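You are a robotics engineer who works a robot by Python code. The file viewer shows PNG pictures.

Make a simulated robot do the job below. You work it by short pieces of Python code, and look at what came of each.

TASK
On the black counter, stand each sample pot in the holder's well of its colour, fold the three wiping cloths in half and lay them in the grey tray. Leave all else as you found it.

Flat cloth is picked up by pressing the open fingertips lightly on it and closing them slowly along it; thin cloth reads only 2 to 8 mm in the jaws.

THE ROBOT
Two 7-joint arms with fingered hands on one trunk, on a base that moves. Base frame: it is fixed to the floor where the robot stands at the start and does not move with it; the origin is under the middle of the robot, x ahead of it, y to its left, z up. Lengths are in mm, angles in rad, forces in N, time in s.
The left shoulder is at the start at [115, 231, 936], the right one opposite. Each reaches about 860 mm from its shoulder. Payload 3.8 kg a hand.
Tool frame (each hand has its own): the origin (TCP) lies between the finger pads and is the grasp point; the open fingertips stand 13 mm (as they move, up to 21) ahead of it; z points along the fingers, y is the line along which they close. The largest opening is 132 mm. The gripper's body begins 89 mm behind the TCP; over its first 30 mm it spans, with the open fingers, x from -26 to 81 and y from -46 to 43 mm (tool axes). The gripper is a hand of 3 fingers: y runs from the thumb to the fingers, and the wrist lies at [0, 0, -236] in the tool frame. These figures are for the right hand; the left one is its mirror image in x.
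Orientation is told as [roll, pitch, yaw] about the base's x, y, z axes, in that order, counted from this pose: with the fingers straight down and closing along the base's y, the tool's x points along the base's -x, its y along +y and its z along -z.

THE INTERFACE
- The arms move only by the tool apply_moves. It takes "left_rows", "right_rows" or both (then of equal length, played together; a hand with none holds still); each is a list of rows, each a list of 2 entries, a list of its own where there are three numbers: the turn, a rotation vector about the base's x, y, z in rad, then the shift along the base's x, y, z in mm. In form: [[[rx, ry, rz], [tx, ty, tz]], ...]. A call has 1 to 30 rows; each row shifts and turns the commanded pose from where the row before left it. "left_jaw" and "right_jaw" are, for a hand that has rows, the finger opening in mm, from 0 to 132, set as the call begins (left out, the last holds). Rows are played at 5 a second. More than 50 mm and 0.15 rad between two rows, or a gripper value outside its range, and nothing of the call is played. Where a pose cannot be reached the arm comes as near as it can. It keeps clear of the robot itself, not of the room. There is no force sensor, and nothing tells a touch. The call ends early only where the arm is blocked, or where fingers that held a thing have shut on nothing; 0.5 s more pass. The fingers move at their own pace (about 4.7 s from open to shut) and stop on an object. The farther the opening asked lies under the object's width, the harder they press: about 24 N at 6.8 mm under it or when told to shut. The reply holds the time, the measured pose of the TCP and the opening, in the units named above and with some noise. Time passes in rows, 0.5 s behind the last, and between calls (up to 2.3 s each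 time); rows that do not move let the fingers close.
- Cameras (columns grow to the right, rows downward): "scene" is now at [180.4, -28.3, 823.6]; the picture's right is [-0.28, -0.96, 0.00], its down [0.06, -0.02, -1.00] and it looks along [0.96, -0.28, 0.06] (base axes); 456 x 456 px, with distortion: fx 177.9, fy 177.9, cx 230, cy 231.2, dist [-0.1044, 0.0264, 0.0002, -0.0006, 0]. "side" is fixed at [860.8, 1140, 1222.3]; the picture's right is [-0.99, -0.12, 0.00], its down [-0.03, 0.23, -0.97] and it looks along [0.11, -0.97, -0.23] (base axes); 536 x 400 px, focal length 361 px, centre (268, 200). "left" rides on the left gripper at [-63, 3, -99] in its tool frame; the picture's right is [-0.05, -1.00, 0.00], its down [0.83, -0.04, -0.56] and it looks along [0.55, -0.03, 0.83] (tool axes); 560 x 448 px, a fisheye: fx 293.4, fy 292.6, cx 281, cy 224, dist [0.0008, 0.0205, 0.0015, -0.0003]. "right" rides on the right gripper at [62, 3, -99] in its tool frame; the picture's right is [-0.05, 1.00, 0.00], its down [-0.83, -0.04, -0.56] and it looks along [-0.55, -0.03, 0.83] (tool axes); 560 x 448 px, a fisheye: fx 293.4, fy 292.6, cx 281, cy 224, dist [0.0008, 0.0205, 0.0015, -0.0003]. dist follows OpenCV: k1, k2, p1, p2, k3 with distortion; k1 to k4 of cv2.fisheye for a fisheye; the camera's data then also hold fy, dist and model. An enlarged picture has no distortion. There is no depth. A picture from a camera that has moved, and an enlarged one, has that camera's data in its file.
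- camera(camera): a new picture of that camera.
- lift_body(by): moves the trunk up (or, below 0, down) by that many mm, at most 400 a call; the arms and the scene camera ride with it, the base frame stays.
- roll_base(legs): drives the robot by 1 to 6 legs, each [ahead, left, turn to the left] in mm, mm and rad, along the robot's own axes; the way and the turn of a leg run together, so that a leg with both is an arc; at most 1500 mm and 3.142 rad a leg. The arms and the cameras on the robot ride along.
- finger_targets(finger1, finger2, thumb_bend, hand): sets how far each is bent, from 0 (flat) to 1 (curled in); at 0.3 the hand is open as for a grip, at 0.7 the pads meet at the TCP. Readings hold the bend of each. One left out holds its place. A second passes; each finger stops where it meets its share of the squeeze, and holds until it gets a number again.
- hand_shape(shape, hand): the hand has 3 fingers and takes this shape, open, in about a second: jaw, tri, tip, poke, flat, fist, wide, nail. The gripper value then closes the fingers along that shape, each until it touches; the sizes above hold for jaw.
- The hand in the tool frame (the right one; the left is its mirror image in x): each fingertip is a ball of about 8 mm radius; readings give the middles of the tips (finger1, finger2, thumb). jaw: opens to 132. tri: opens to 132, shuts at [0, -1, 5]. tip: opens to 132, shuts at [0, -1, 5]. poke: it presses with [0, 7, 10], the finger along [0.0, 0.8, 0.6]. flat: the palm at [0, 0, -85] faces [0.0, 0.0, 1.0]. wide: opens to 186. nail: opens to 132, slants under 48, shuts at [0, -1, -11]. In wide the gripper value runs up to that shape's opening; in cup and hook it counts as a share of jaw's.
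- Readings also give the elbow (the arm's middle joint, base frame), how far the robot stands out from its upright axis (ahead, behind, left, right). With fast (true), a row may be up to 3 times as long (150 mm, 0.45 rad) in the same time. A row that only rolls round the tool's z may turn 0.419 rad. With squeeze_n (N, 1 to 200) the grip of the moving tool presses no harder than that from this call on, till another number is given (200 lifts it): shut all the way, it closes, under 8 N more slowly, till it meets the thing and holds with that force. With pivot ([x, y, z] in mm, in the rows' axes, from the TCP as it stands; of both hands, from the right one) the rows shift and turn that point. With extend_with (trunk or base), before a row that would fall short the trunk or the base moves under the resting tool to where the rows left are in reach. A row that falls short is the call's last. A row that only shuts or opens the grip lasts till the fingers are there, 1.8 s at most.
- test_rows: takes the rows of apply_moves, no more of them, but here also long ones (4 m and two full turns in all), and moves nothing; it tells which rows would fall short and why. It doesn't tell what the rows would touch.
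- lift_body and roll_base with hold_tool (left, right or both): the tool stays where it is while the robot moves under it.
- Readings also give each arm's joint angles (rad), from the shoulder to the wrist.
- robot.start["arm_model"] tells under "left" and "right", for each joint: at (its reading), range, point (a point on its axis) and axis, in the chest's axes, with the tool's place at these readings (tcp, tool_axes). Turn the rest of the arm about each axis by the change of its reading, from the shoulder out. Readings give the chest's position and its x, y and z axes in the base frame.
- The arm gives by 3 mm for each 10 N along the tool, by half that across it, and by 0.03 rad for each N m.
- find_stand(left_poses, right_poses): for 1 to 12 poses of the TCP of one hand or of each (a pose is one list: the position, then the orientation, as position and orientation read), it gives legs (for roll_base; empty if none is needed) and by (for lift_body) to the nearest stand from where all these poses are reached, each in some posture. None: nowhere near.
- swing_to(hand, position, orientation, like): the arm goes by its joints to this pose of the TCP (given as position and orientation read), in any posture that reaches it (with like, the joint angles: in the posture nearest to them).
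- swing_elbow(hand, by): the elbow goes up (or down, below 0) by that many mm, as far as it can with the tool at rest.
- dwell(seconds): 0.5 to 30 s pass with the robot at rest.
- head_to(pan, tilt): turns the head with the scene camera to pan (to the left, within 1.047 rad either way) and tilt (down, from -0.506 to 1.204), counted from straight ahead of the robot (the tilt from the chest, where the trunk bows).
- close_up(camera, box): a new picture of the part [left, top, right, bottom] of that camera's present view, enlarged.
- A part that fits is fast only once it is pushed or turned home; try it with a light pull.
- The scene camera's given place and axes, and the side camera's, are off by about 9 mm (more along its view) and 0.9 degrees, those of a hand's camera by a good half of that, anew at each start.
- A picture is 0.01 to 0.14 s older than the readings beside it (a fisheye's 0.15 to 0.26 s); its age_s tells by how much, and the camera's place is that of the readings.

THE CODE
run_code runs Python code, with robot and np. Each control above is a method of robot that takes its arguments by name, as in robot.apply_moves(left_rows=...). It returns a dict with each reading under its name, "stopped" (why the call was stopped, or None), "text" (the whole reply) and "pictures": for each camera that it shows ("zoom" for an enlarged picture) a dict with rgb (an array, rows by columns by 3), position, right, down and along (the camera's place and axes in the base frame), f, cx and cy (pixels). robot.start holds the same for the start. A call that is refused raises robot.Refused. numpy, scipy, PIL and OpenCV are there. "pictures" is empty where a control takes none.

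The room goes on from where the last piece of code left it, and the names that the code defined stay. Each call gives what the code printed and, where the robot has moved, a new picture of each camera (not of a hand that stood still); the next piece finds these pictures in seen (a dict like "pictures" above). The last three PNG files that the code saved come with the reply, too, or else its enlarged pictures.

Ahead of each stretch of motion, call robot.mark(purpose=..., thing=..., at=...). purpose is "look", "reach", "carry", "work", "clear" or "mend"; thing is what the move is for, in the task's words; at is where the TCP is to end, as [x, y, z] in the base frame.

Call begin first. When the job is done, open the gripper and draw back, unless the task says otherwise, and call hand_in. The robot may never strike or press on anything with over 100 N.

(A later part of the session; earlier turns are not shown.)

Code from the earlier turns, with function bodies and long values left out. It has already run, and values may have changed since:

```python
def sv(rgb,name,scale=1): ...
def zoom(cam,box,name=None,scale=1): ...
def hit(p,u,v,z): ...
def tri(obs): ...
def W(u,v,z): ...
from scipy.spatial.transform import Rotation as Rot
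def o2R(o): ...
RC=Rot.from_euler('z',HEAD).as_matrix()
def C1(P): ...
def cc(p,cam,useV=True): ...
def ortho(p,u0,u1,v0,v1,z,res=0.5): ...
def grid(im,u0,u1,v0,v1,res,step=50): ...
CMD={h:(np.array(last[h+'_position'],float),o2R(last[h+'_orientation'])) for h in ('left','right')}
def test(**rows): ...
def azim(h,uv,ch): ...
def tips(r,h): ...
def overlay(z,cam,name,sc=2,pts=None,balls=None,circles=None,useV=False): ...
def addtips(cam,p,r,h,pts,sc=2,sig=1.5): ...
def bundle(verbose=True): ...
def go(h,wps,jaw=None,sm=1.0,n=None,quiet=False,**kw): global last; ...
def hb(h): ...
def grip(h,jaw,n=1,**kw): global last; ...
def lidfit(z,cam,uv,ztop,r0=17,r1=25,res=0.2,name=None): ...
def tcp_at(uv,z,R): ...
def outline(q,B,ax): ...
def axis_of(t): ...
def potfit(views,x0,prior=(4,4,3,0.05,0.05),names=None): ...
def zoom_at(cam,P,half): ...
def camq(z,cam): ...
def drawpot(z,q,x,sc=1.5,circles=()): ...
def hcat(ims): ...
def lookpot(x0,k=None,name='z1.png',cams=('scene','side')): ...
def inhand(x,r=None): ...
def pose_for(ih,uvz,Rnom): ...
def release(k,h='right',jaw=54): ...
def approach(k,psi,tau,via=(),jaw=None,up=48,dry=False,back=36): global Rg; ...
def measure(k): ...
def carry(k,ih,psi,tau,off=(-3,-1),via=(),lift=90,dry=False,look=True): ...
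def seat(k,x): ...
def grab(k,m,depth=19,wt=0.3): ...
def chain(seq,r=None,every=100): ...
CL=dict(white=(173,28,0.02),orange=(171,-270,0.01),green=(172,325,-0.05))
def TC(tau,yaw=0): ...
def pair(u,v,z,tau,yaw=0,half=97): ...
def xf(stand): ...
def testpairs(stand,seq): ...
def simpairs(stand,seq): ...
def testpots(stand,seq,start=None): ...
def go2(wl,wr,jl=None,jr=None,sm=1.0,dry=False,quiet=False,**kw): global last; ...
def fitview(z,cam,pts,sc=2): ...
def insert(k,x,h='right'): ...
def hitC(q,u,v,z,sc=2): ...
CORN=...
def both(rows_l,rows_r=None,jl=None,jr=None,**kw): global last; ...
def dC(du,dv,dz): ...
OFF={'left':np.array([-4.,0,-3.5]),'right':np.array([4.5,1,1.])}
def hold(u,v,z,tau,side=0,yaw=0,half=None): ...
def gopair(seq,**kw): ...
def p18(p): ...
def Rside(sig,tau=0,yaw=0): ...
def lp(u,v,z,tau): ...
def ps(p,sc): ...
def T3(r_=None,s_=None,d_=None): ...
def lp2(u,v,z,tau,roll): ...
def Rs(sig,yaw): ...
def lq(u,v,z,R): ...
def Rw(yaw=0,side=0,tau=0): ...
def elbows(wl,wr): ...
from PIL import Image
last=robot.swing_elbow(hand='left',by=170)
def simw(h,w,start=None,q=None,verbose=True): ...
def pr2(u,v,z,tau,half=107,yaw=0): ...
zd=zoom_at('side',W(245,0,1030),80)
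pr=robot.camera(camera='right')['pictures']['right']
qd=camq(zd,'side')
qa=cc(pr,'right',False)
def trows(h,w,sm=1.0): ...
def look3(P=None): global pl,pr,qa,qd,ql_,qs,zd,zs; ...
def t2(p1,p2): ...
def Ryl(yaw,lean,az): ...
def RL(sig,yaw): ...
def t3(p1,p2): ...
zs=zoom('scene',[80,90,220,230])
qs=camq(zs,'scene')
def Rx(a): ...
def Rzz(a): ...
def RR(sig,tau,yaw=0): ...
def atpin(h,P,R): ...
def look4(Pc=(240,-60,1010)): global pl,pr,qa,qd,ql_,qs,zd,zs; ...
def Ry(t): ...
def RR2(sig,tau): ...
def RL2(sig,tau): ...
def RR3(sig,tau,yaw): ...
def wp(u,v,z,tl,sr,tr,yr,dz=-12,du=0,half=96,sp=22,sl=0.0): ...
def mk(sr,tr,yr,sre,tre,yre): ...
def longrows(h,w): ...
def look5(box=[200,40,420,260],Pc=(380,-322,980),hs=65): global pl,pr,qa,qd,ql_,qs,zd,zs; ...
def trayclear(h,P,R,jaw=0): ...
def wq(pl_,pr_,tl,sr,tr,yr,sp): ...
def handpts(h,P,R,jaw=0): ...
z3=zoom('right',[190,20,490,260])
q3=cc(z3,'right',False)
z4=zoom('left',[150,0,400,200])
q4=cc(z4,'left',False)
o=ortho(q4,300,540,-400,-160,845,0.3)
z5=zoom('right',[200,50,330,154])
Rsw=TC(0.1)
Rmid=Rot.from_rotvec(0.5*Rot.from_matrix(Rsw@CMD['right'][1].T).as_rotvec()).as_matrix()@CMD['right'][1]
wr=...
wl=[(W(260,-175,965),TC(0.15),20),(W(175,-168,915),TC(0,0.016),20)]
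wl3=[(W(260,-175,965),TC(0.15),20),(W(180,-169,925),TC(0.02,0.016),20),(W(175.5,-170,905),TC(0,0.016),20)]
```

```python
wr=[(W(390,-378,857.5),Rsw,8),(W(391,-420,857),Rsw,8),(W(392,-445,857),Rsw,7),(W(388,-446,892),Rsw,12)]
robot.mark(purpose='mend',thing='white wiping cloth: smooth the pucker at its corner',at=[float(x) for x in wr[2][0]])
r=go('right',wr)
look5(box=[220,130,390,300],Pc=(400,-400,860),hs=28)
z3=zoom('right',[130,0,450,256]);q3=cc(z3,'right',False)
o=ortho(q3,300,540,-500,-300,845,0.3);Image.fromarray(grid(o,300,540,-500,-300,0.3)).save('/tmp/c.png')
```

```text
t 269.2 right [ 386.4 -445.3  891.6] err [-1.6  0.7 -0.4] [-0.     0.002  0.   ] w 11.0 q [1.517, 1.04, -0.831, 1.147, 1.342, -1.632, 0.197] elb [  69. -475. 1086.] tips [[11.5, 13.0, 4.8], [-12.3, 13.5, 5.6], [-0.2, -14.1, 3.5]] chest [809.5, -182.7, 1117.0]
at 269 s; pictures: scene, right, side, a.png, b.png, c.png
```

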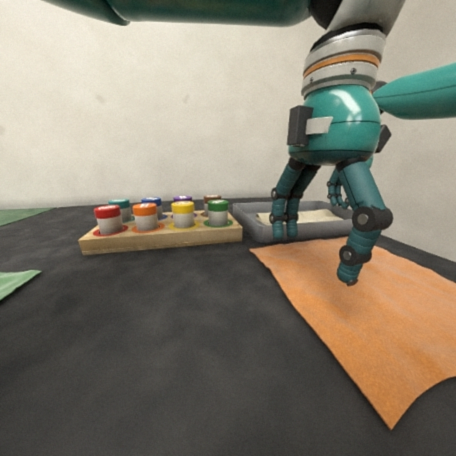

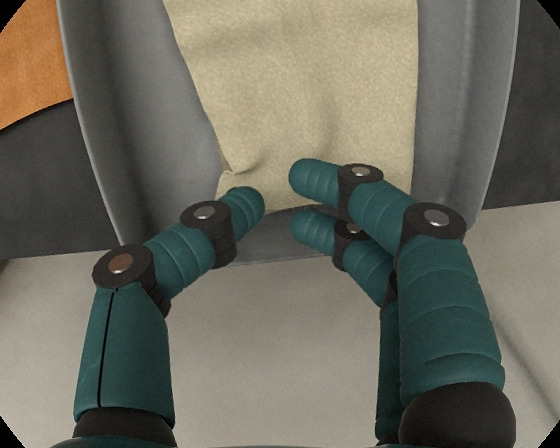

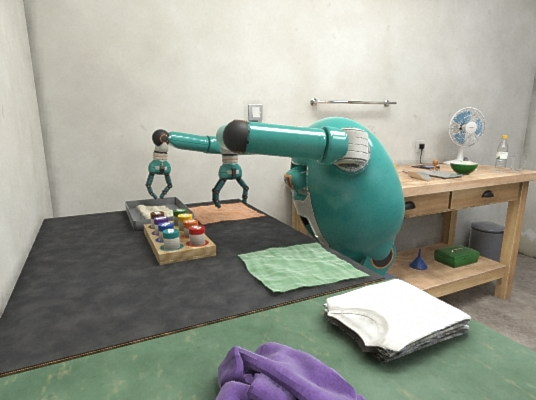

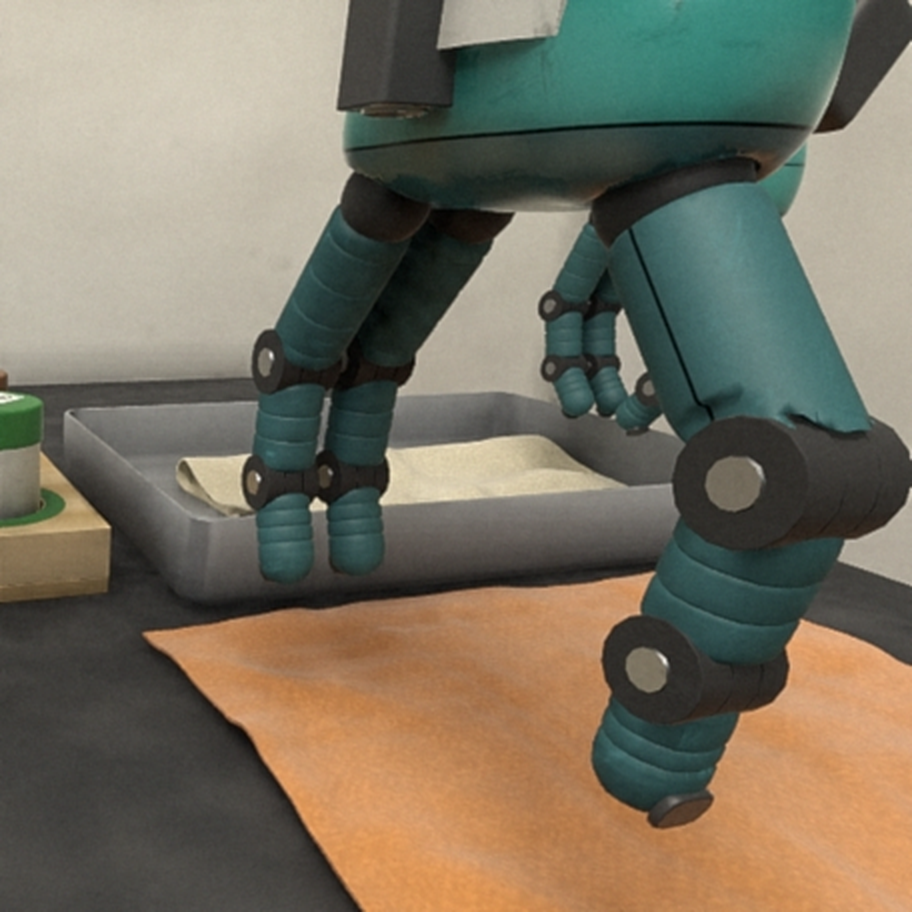

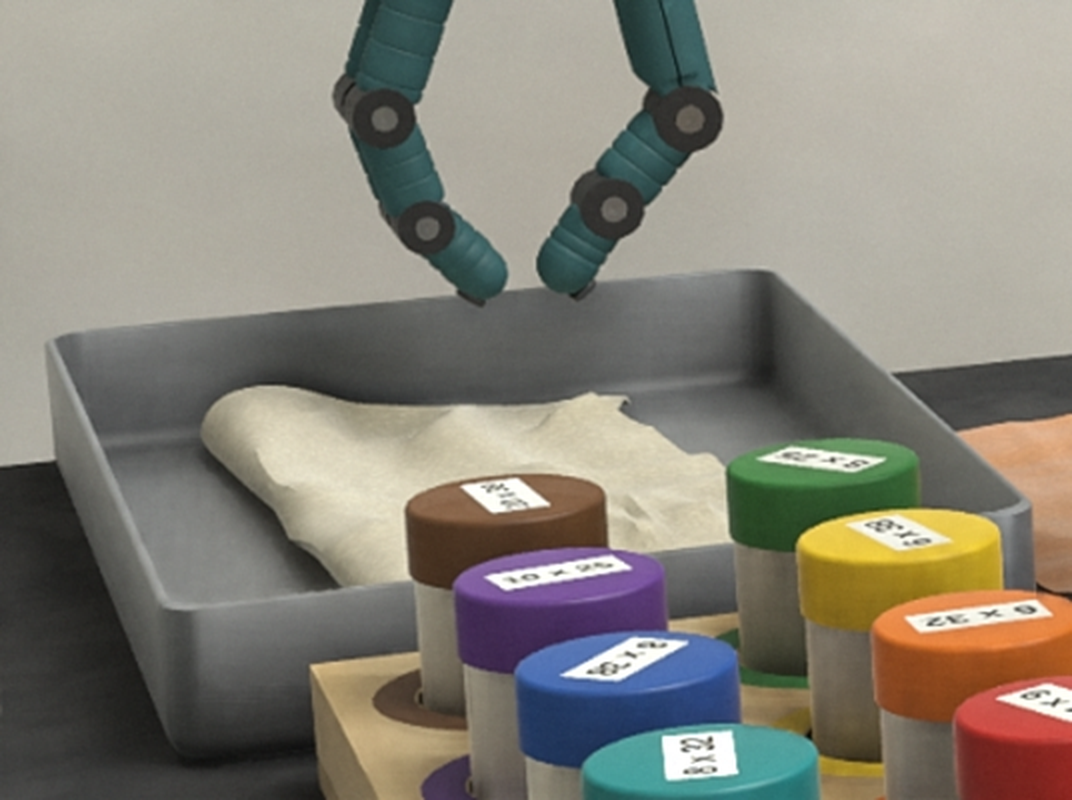

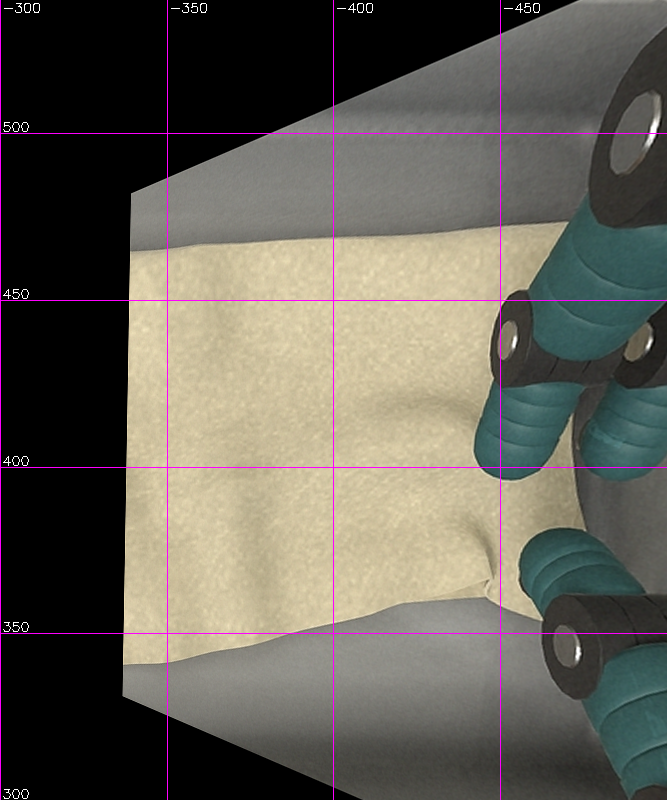

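```python
Ro=TC(0,0.016)
robot.mark(purpose='reach',thing='orange wiping cloth',at=[float(x) for x in W(167,-363,850)])
r=go('right',[(W(372,-430,925),TC(0.1),18),(W(290,-385,950),TC(0.08),22)],jaw=90)
pr=robot.camera(camera='right')['pictures']['right'];qa=cc(pr,'right',False)
z3=zoom('right',[280,0,560,224]);q3=cc(z3,'right',False);sv(z3['rgb'],'/tmp/a.png',1.6)
o=ortho(qa,300,540,-500,-160,845,0.3);Image.fromarray(grid(o,300,540,-500,-160,0.3)).save('/tmp/b.png')
```

```text
t 271.4 right [ 288.2 -384.6  949.7] err [-1.8  0.4 -0.3] [-0.002 -0.002 -0.001] w 89.3 q [1.443, 1.265, -0.73, 1.726, 1.515, -1.763, 0.576] elb [  13. -519. 1109.] tips [[12.3, 53.7, 5.9], [-12.3, 52.8, 4.7], [-0.4, -54.0, 3.4]] chest [809.7, -182.6, 1116.2]
at 271 s; pictures: scene, right, side, a.png, b.png
```

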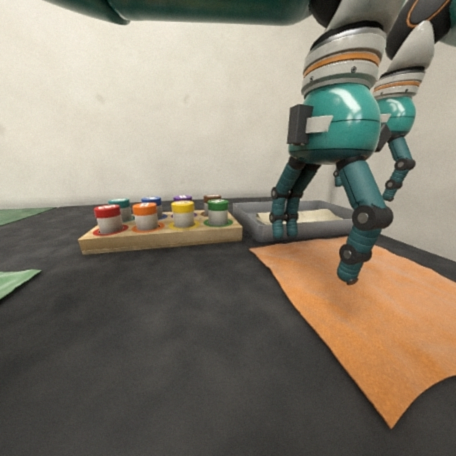

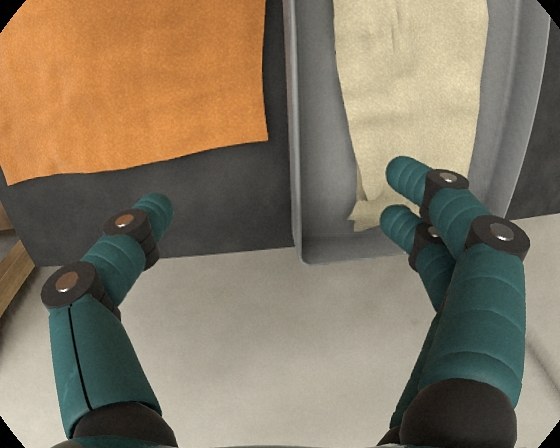

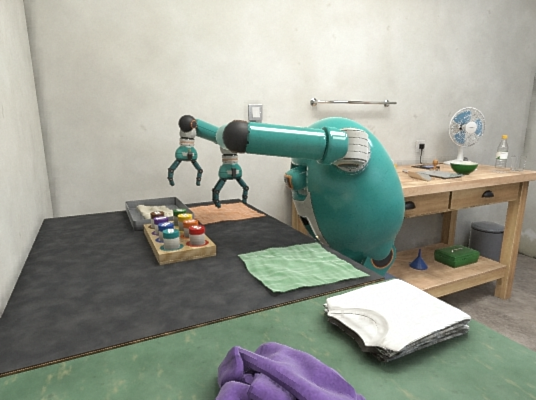

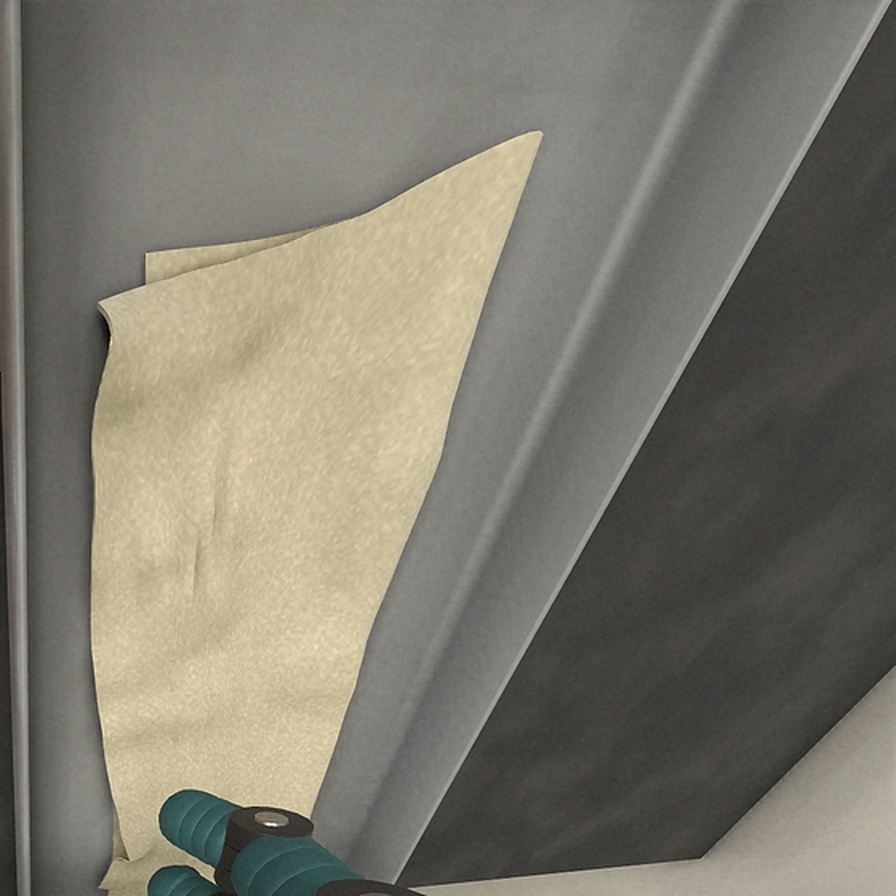

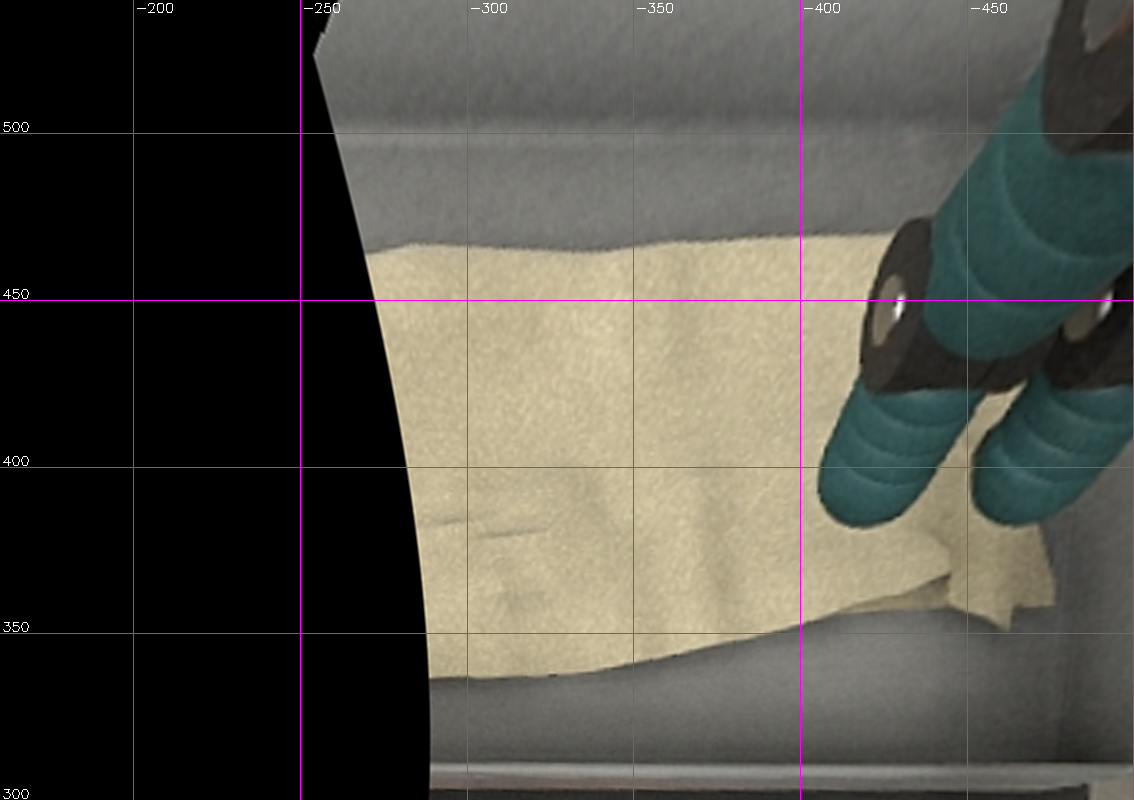

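```python
for nm,p,z in (('D',(98,302),846),('B',(146,253),842),('foldL',(541,131),848)): print(nm,C1(hit(q3,*ps(p,1.6),z)))
print('orange right cam: far-right',C1(hit(qa,268,140,839)),'near-right',C1(hit(qa,8,185,839)))
pl=robot.camera(camera='left')['pictures']['left'];ql_=cc(pl,'left',False)
print('orange left cam: near-left',C1(hit(ql_,469,205,839)))
o=ortho(ql_,20,320,-300,-120,839,0.4);Image.fromarray(grid(o,20,320,-300,-120,0.4)).save('/tmp/a.png')
o=ortho(qa,20,320,-420,-240,839,0.4);Image.fromarray(grid(o,20,320,-420,-240,0.4)).save('/tmp/b.png')
print(CORN)
```

```text
D [ 334.6 -246.   846. ]
B [ 349.7 -235.6  842. ]
foldL [ 457.6 -219.5  848. ]
orange right cam: far-right [ 288.5 -389.5  839. ] near-right [  31.1 -391.7  839. ]
orange left cam: near-left [  39.9 -145.9  839. ]
{'white': [array([298.9, 151.6]), array([294.3, -99.6]), array([ 39. , -93.5]), array([ 44.3, 159.2])], 'orange': [array([ 295. , -140.9]), array([ 298.6, -391.5]), array([  44.9, -394.2]), array([  40.6, -142.8])], 'green': [array([303.9, 449.3]), array([290. , 192.7]), array([ 34.8, 212.1]), array([ 52., 459.])]}
at 271 s; pictures: a.png, b.png
```

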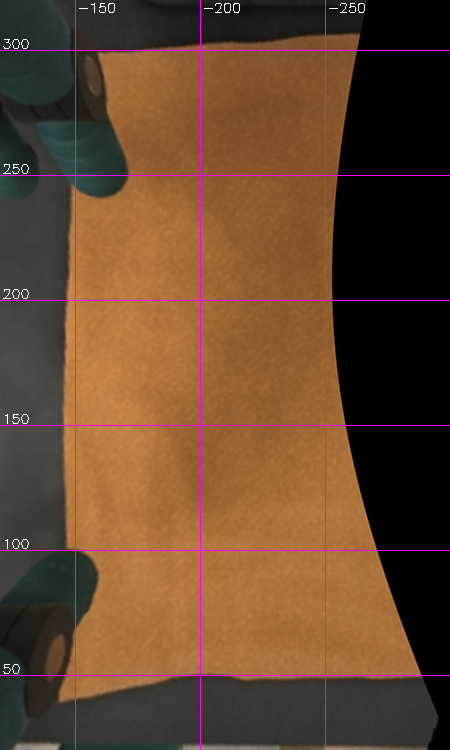

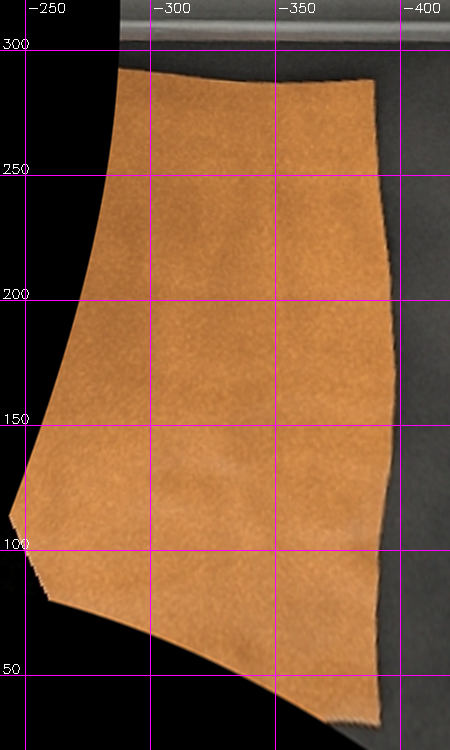

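```python
wl=[(W(174.5,-172,890),Ro,20),(W(174.5,-173,857.5),Ro,9)]
wr=[(W(175,-365,895),Ro,24),(W(164.5,-362,853.5),Ro,9)]
simw('left',wl);simw('right',wr)
r=go2(wl,wr)
def look6(Pc,hs=40):
    global qs,qd,qa,ql_,zs,zd,pr,pl
    zd=zoom_at('side',W(*Pc),hs);pr=robot.camera(camera='right')['pictures']['right'];pl=robot.camera(camera='left')['pictures']['left']
    qd=camq(zd,'side');qa=cc(pr,'right',False);ql_=cc(pl,'left',False);sv(zd['rgb'],'/tmp/b.png',2)
look6((171,-230,870),32)
oa=grid(ortho(ql_,20,320,-260,-120,839,0.4),20,320,-260,-120,0.4);ob=grid(ortho(qa,20,320,-420,-280,839,0.4),20,320,-420,-280,0.4)
Image.fromarray(np.hstack([oa,ob])).save('/tmp/a.png')
zs=zoom('scene',[256,170,456,370]);qs=camq(zs,'scene');sv(zs['rgb'],'/tmp/c.png',2)
```

```text
left lowest elbow, wrist [1135. 1094.] err 0.0 max dq 0.02 end q [ 1.99  0.36 -1.43  1.67 -1.55  1.43 -1.21] elb [ 248.  114. 1135.]
right lowest elbow, wrist [1099. 1090.] err 0.0 max dq 0.08 end q [ 1.11  1.46 -0.73  2.17  1.51 -1.55  0.77] elb [ -67. -551. 1099.]
t 274.4 left [ 173.3 -173.9  857.2] err [-1.2 -0.9 -0.3] [0.005 0.    0.005] w 87.8 q [1.998, 0.354, -1.445, 1.662, -1.538, 1.421, -1.199] elb [ 246.  112. 1138.] tips [[-12.4, 52.1, 5.2], [12.5, 52.6, 4.8], [0.1, -54.7, 5.0]] chest [809.7, -182.7, 1116.6]
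t 274.4 right [ 164.1 -362.2  853.3] err [-0.4 -0.2 -0.2] [-0.002 -0.    -0.002] w 89.3 q [1.091, 1.456, -0.714, 2.171, 1.503, -1.559, 0.771] elb [ -67. -551. 1096.] tips [[12.3, 53.7, 5.9], [-12.3, 52.8, 4.7], [-0.4, -54.0, 3.4]] chest [809.7, -182.7, 1116.6]
at 274 s; pictures: scene, right, left, side, b.png, a.png, c.png
```

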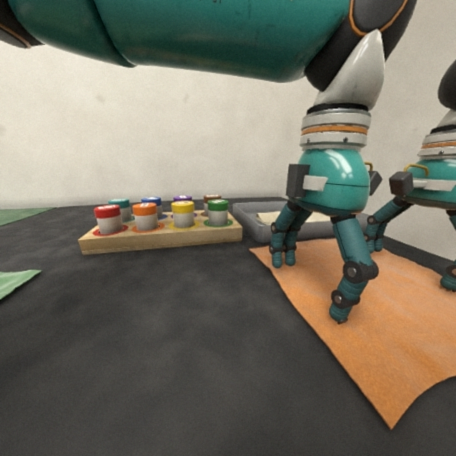

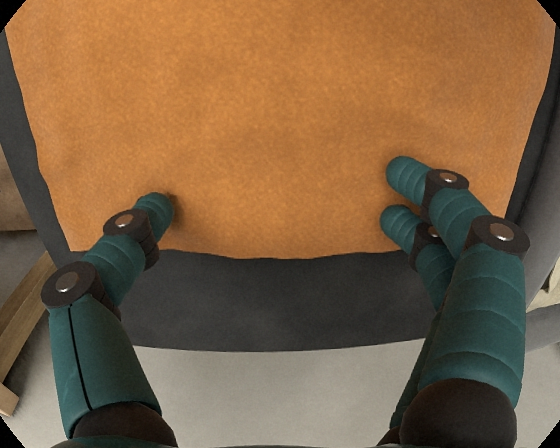

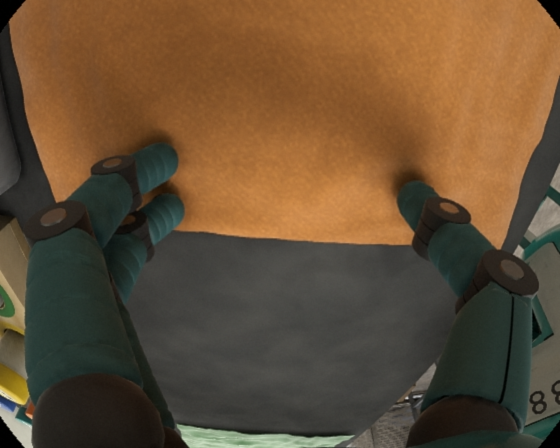

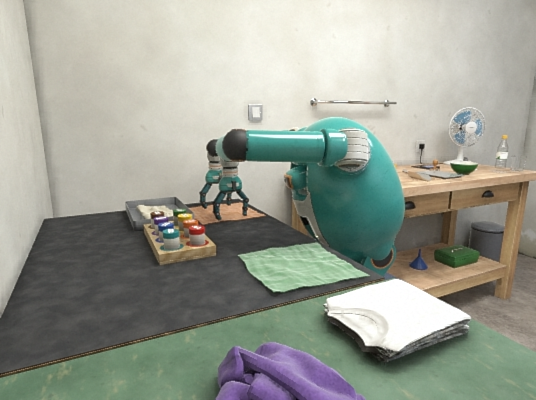

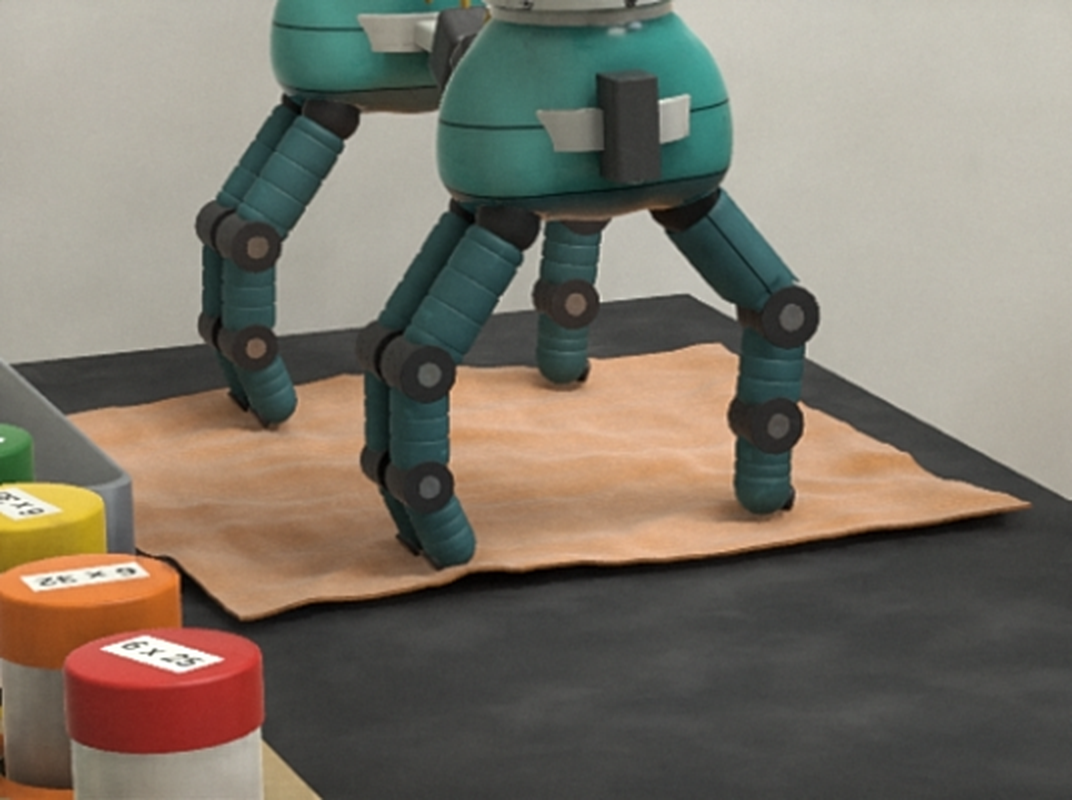

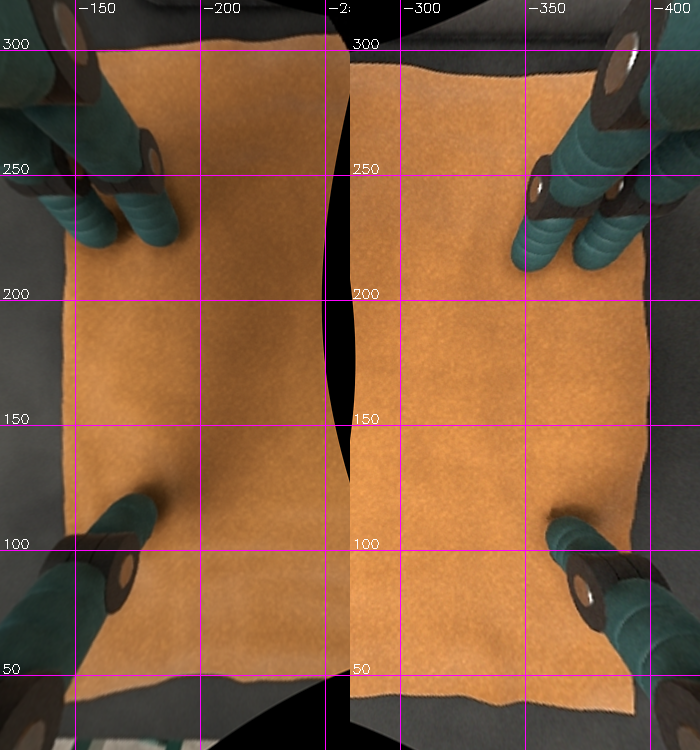

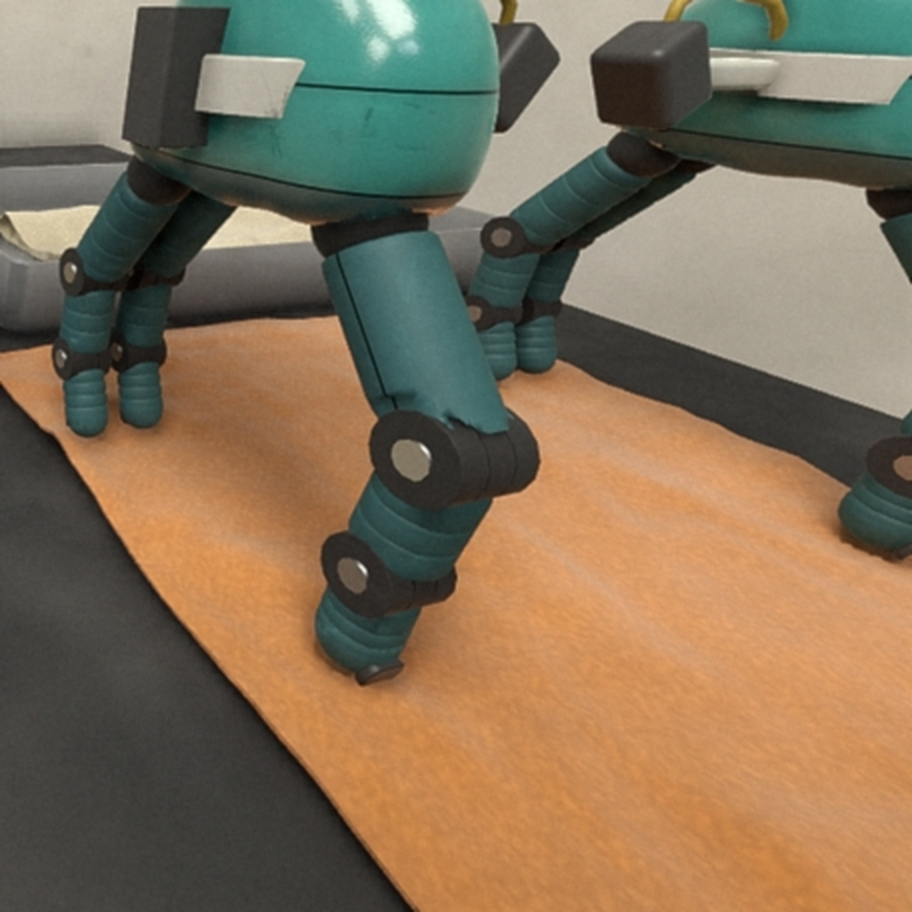

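```python
def zerr(n=6):
    out={h:[] for h in ('left','right')};ro={h:[] for h in out}
    for i in range(n):
        r=robot.camera(camera='scene')
        if 'left_position' not in r: r=last
        for h in out:
            out[h].append((np.array(r[h+'_position'])-CMD[h][0])@RC);ro[h].append(Rot.from_matrix(o2R(r[h+'_orientation'])@CMD[h][1].T).as_rotvec()@RC)
    return {h:(np.round(np.mean(out[h],0),2),np.round(np.std(out[h],0)[2],2),np.round(np.mean(ro[h],0),4)) for h in out}
print(zerr())
def stepz(dl,dr,du=0):
    global last
    rl=[[[0,0,0],dC(du,0,dl).tolist()]];rr=[[[0,0,0],dC(du,0,dr).tolist()]]
    last=robot.apply_moves(left_rows=rl,right_rows=rr)
    for h,rows in (('left',rl),('right',rr)): CMD[h]=(CMD[h][0]+np.array(rows[0][1]),CMD[h][1])
    print(C1(CMD['left'][0]),C1(CMD['right'][0]),zerr(),last['left_fingertips'],last['right_fingertips'],last['stopped'])
stepz(-3,-3,1.5)
```

```text
{'left': (array([-1.18, -0.88, -0.3 ]), np.float64(0.0), array([0.005, 0.   , 0.005])), 'right': (array([-0.43, -0.17, -0.2 ]), np.float64(0.0), array([-0.002, -0.   , -0.002]))}
[ 176.  -173.   854.5] [ 166.  -362.   850.5] {'left': (array([-1.07, -0.62,  0.4 ]), np.float64(0.0), array([0.005, 0.   , 0.007])), 'right': (array([-1.15, -0.44, -0.2 ]), np.float64(0.0), array([-0.002,  0.002, -0.002]))} [[-12.6, 52.9, 4.8], [12.9, 53.4, 5.0], [0.1, -54.7, 5.0]] [[12.3, 53.7, 5.9], [-12.3, 52.8, 4.7], [-0.4, -54.0, 3.4]] None
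at 275 s; pictures: scene, right, side
```

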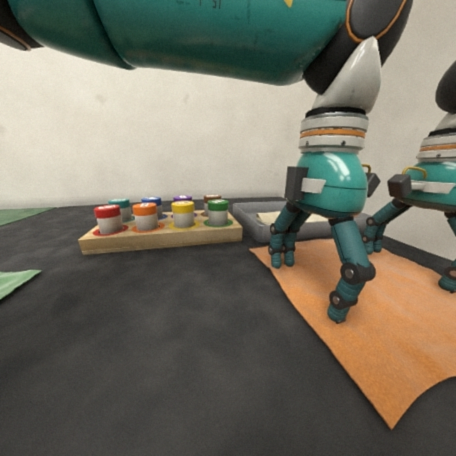

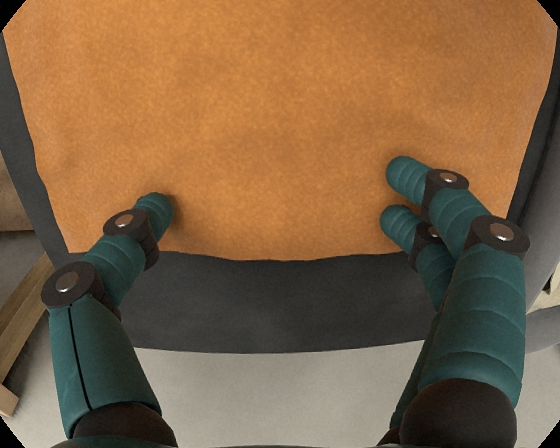

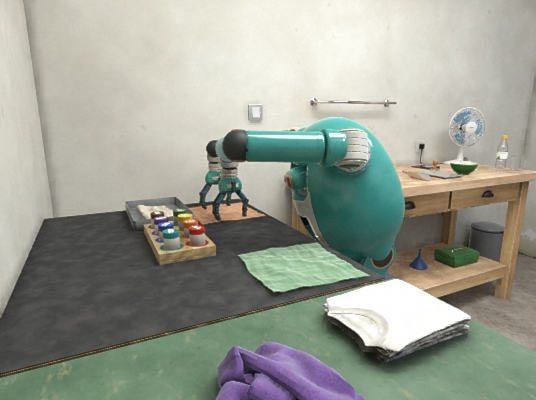

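```python
stepz(-1.0,-1.8)
```

```text
[ 176.  -173.   853.5] [ 166.  -362.   848.7] {'left': (array([-1.19, -0.42,  1.  ]), np.float64(0.0), array([ 0.005, -0.004,  0.007])), 'right': (array([-1.45, -0.36,  0.7 ]), np.float64(0.0), array([-0.004,  0.002, -0.002]))} [[-12.6, 52.9, 4.8], [12.9, 53.4, 5.0], [0.1, -54.7, 5.0]] [[12.3, 53.7, 5.9], [-12.3, 52.8, 4.7], [-0.4, -54.0, 3.4]] None
at 276 s; pictures: scene, side
```

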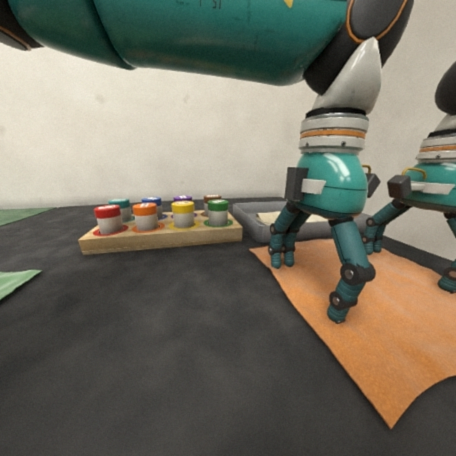

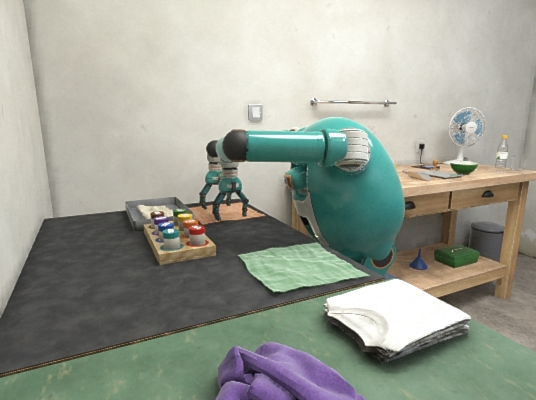

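```python
tl=tips(last,'left');tr_=tips(last,'right');print([C1(t) for t in tl],[C1(t) for t in tr_])
ims=[zoom_at('scene',tl[2],22)['rgb'],zoom_at('scene',tl[:2].mean(0),22)['rgb'],zoom_at('scene',tr_[2],22)['rgb'],zoom_at('scene',tr_[:2].mean(0),22)['rgb']]
sv(np.vstack([np.hstack(ims[:2]),np.hstack(ims[2:])]),'/tmp/a.png',1)
ims=[zoom_at('left',tl[2],45)['rgb'],zoom_at('left',tl[:2].mean(0),55)['rgb'],zoom_at('right',tr_[2],45)['rgb'],zoom_at('right',tr_[:2].mean(0),55)['rgb']]
sv(np.vstack([np.hstack(ims[:2]),np.hstack(ims[2:])]),'/tmp/b.png',0.9)
look6((171,-230,850),26);sv(zd['rgb'],'/tmp/c.png',2)
sv(np.vstack([np.hstack(ims[:2]),np.hstack(ims[2:])]),'/tmp/b.png',0.9)
```

```text
[array([ 228. , -184.8,  849.8]), array([ 227.9, -159.3,  849.8]), array([ 120.1, -174.6,  849.3])] [array([ 218.1, -349.3,  843.3]), array([ 217.5, -373.9,  844.6]), array([ 110.6, -363.5,  846.1])]
at 276 s; pictures: a.png, c.png, b.png
```

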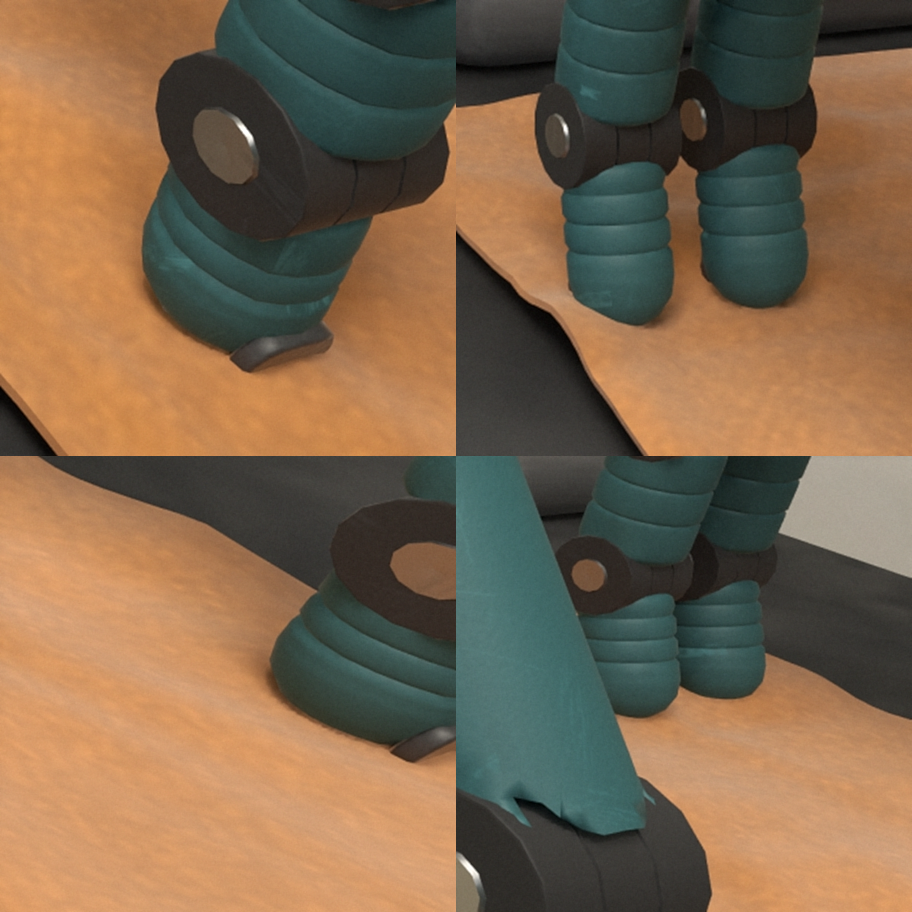

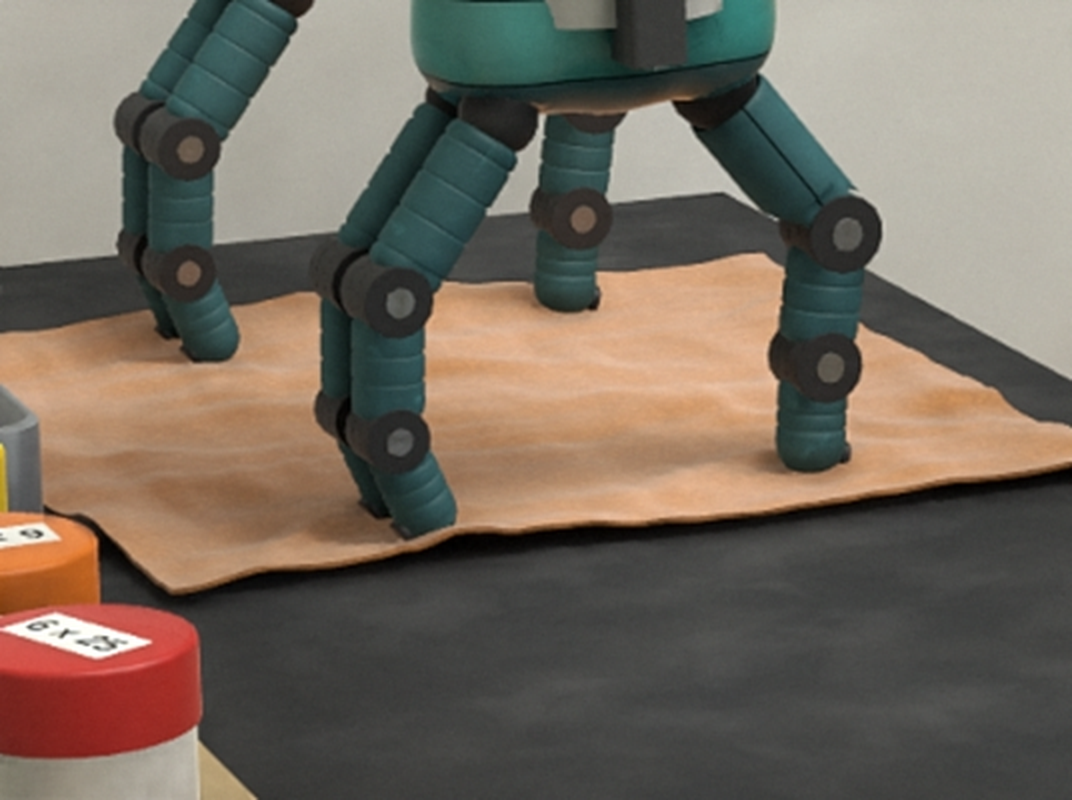

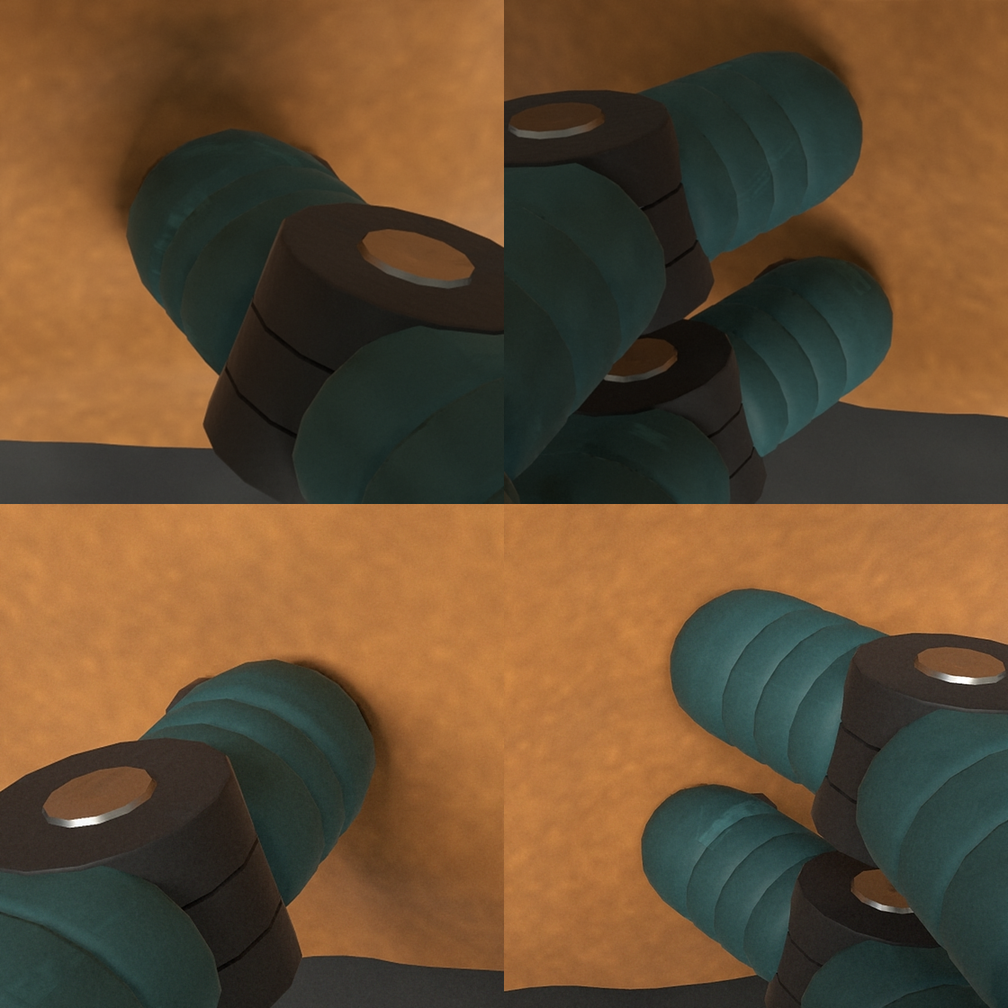

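```python
robot.mark(purpose='work',thing='orange wiping cloth: pinch a ridge along its midline',at=[float(x) for x in CMD['right'][0]])
rv=(RC@np.array([0,-0.006,0])).tolist()
both([[rv,[0,0,0]]]+[[[0,0,0],[0,0,0]]]*3,jl=60,jr=60,squeeze_n=6)
look6((171,-230,850),30)
oa=grid(ortho(ql_,20,320,-260,-120,839,0.4),20,320,-260,-120,0.4);ob=grid(ortho(qa,20,320,-420,-280,839,0.4),20,320,-420,-280,0.4)
Image.fromarray(np.hstack([oa,ob])).save('/tmp/a.png')
```

```text
t 276.8 left [ 175.8 -173.6  854.3] err [-0.2 -0.6  0.8] [ 0.005 -0.004  0.007] w 62.7 q [1.997, 0.353, -1.452, 1.662, -1.55, 1.417, -1.196] elb [ 246.  112. 1137.] tips [[-11.6, 40.2, 5.1], [11.5, 42.3, 4.6], [0.6, -39.4, 3.8]] chest [809.6, -182.5, 1116.6]
t 276.8 right [ 164.8 -361.9  849.3] err [-1.2  0.1  0.6] [-0.002  0.006 -0.002] w 61.6 q [1.086, 1.449, -0.719, 2.168, 1.492, -1.553, 0.77] elb [ -66. -551. 1093.] tips [[11.5, 40.0, 4.8], [-12.4, 38.1, 5.0], [-0.1, -39.7, 4.1]] chest [809.6, -182.5, 1116.6]
at 277 s; pictures: scene, right, left, side, b.png, a.png
```

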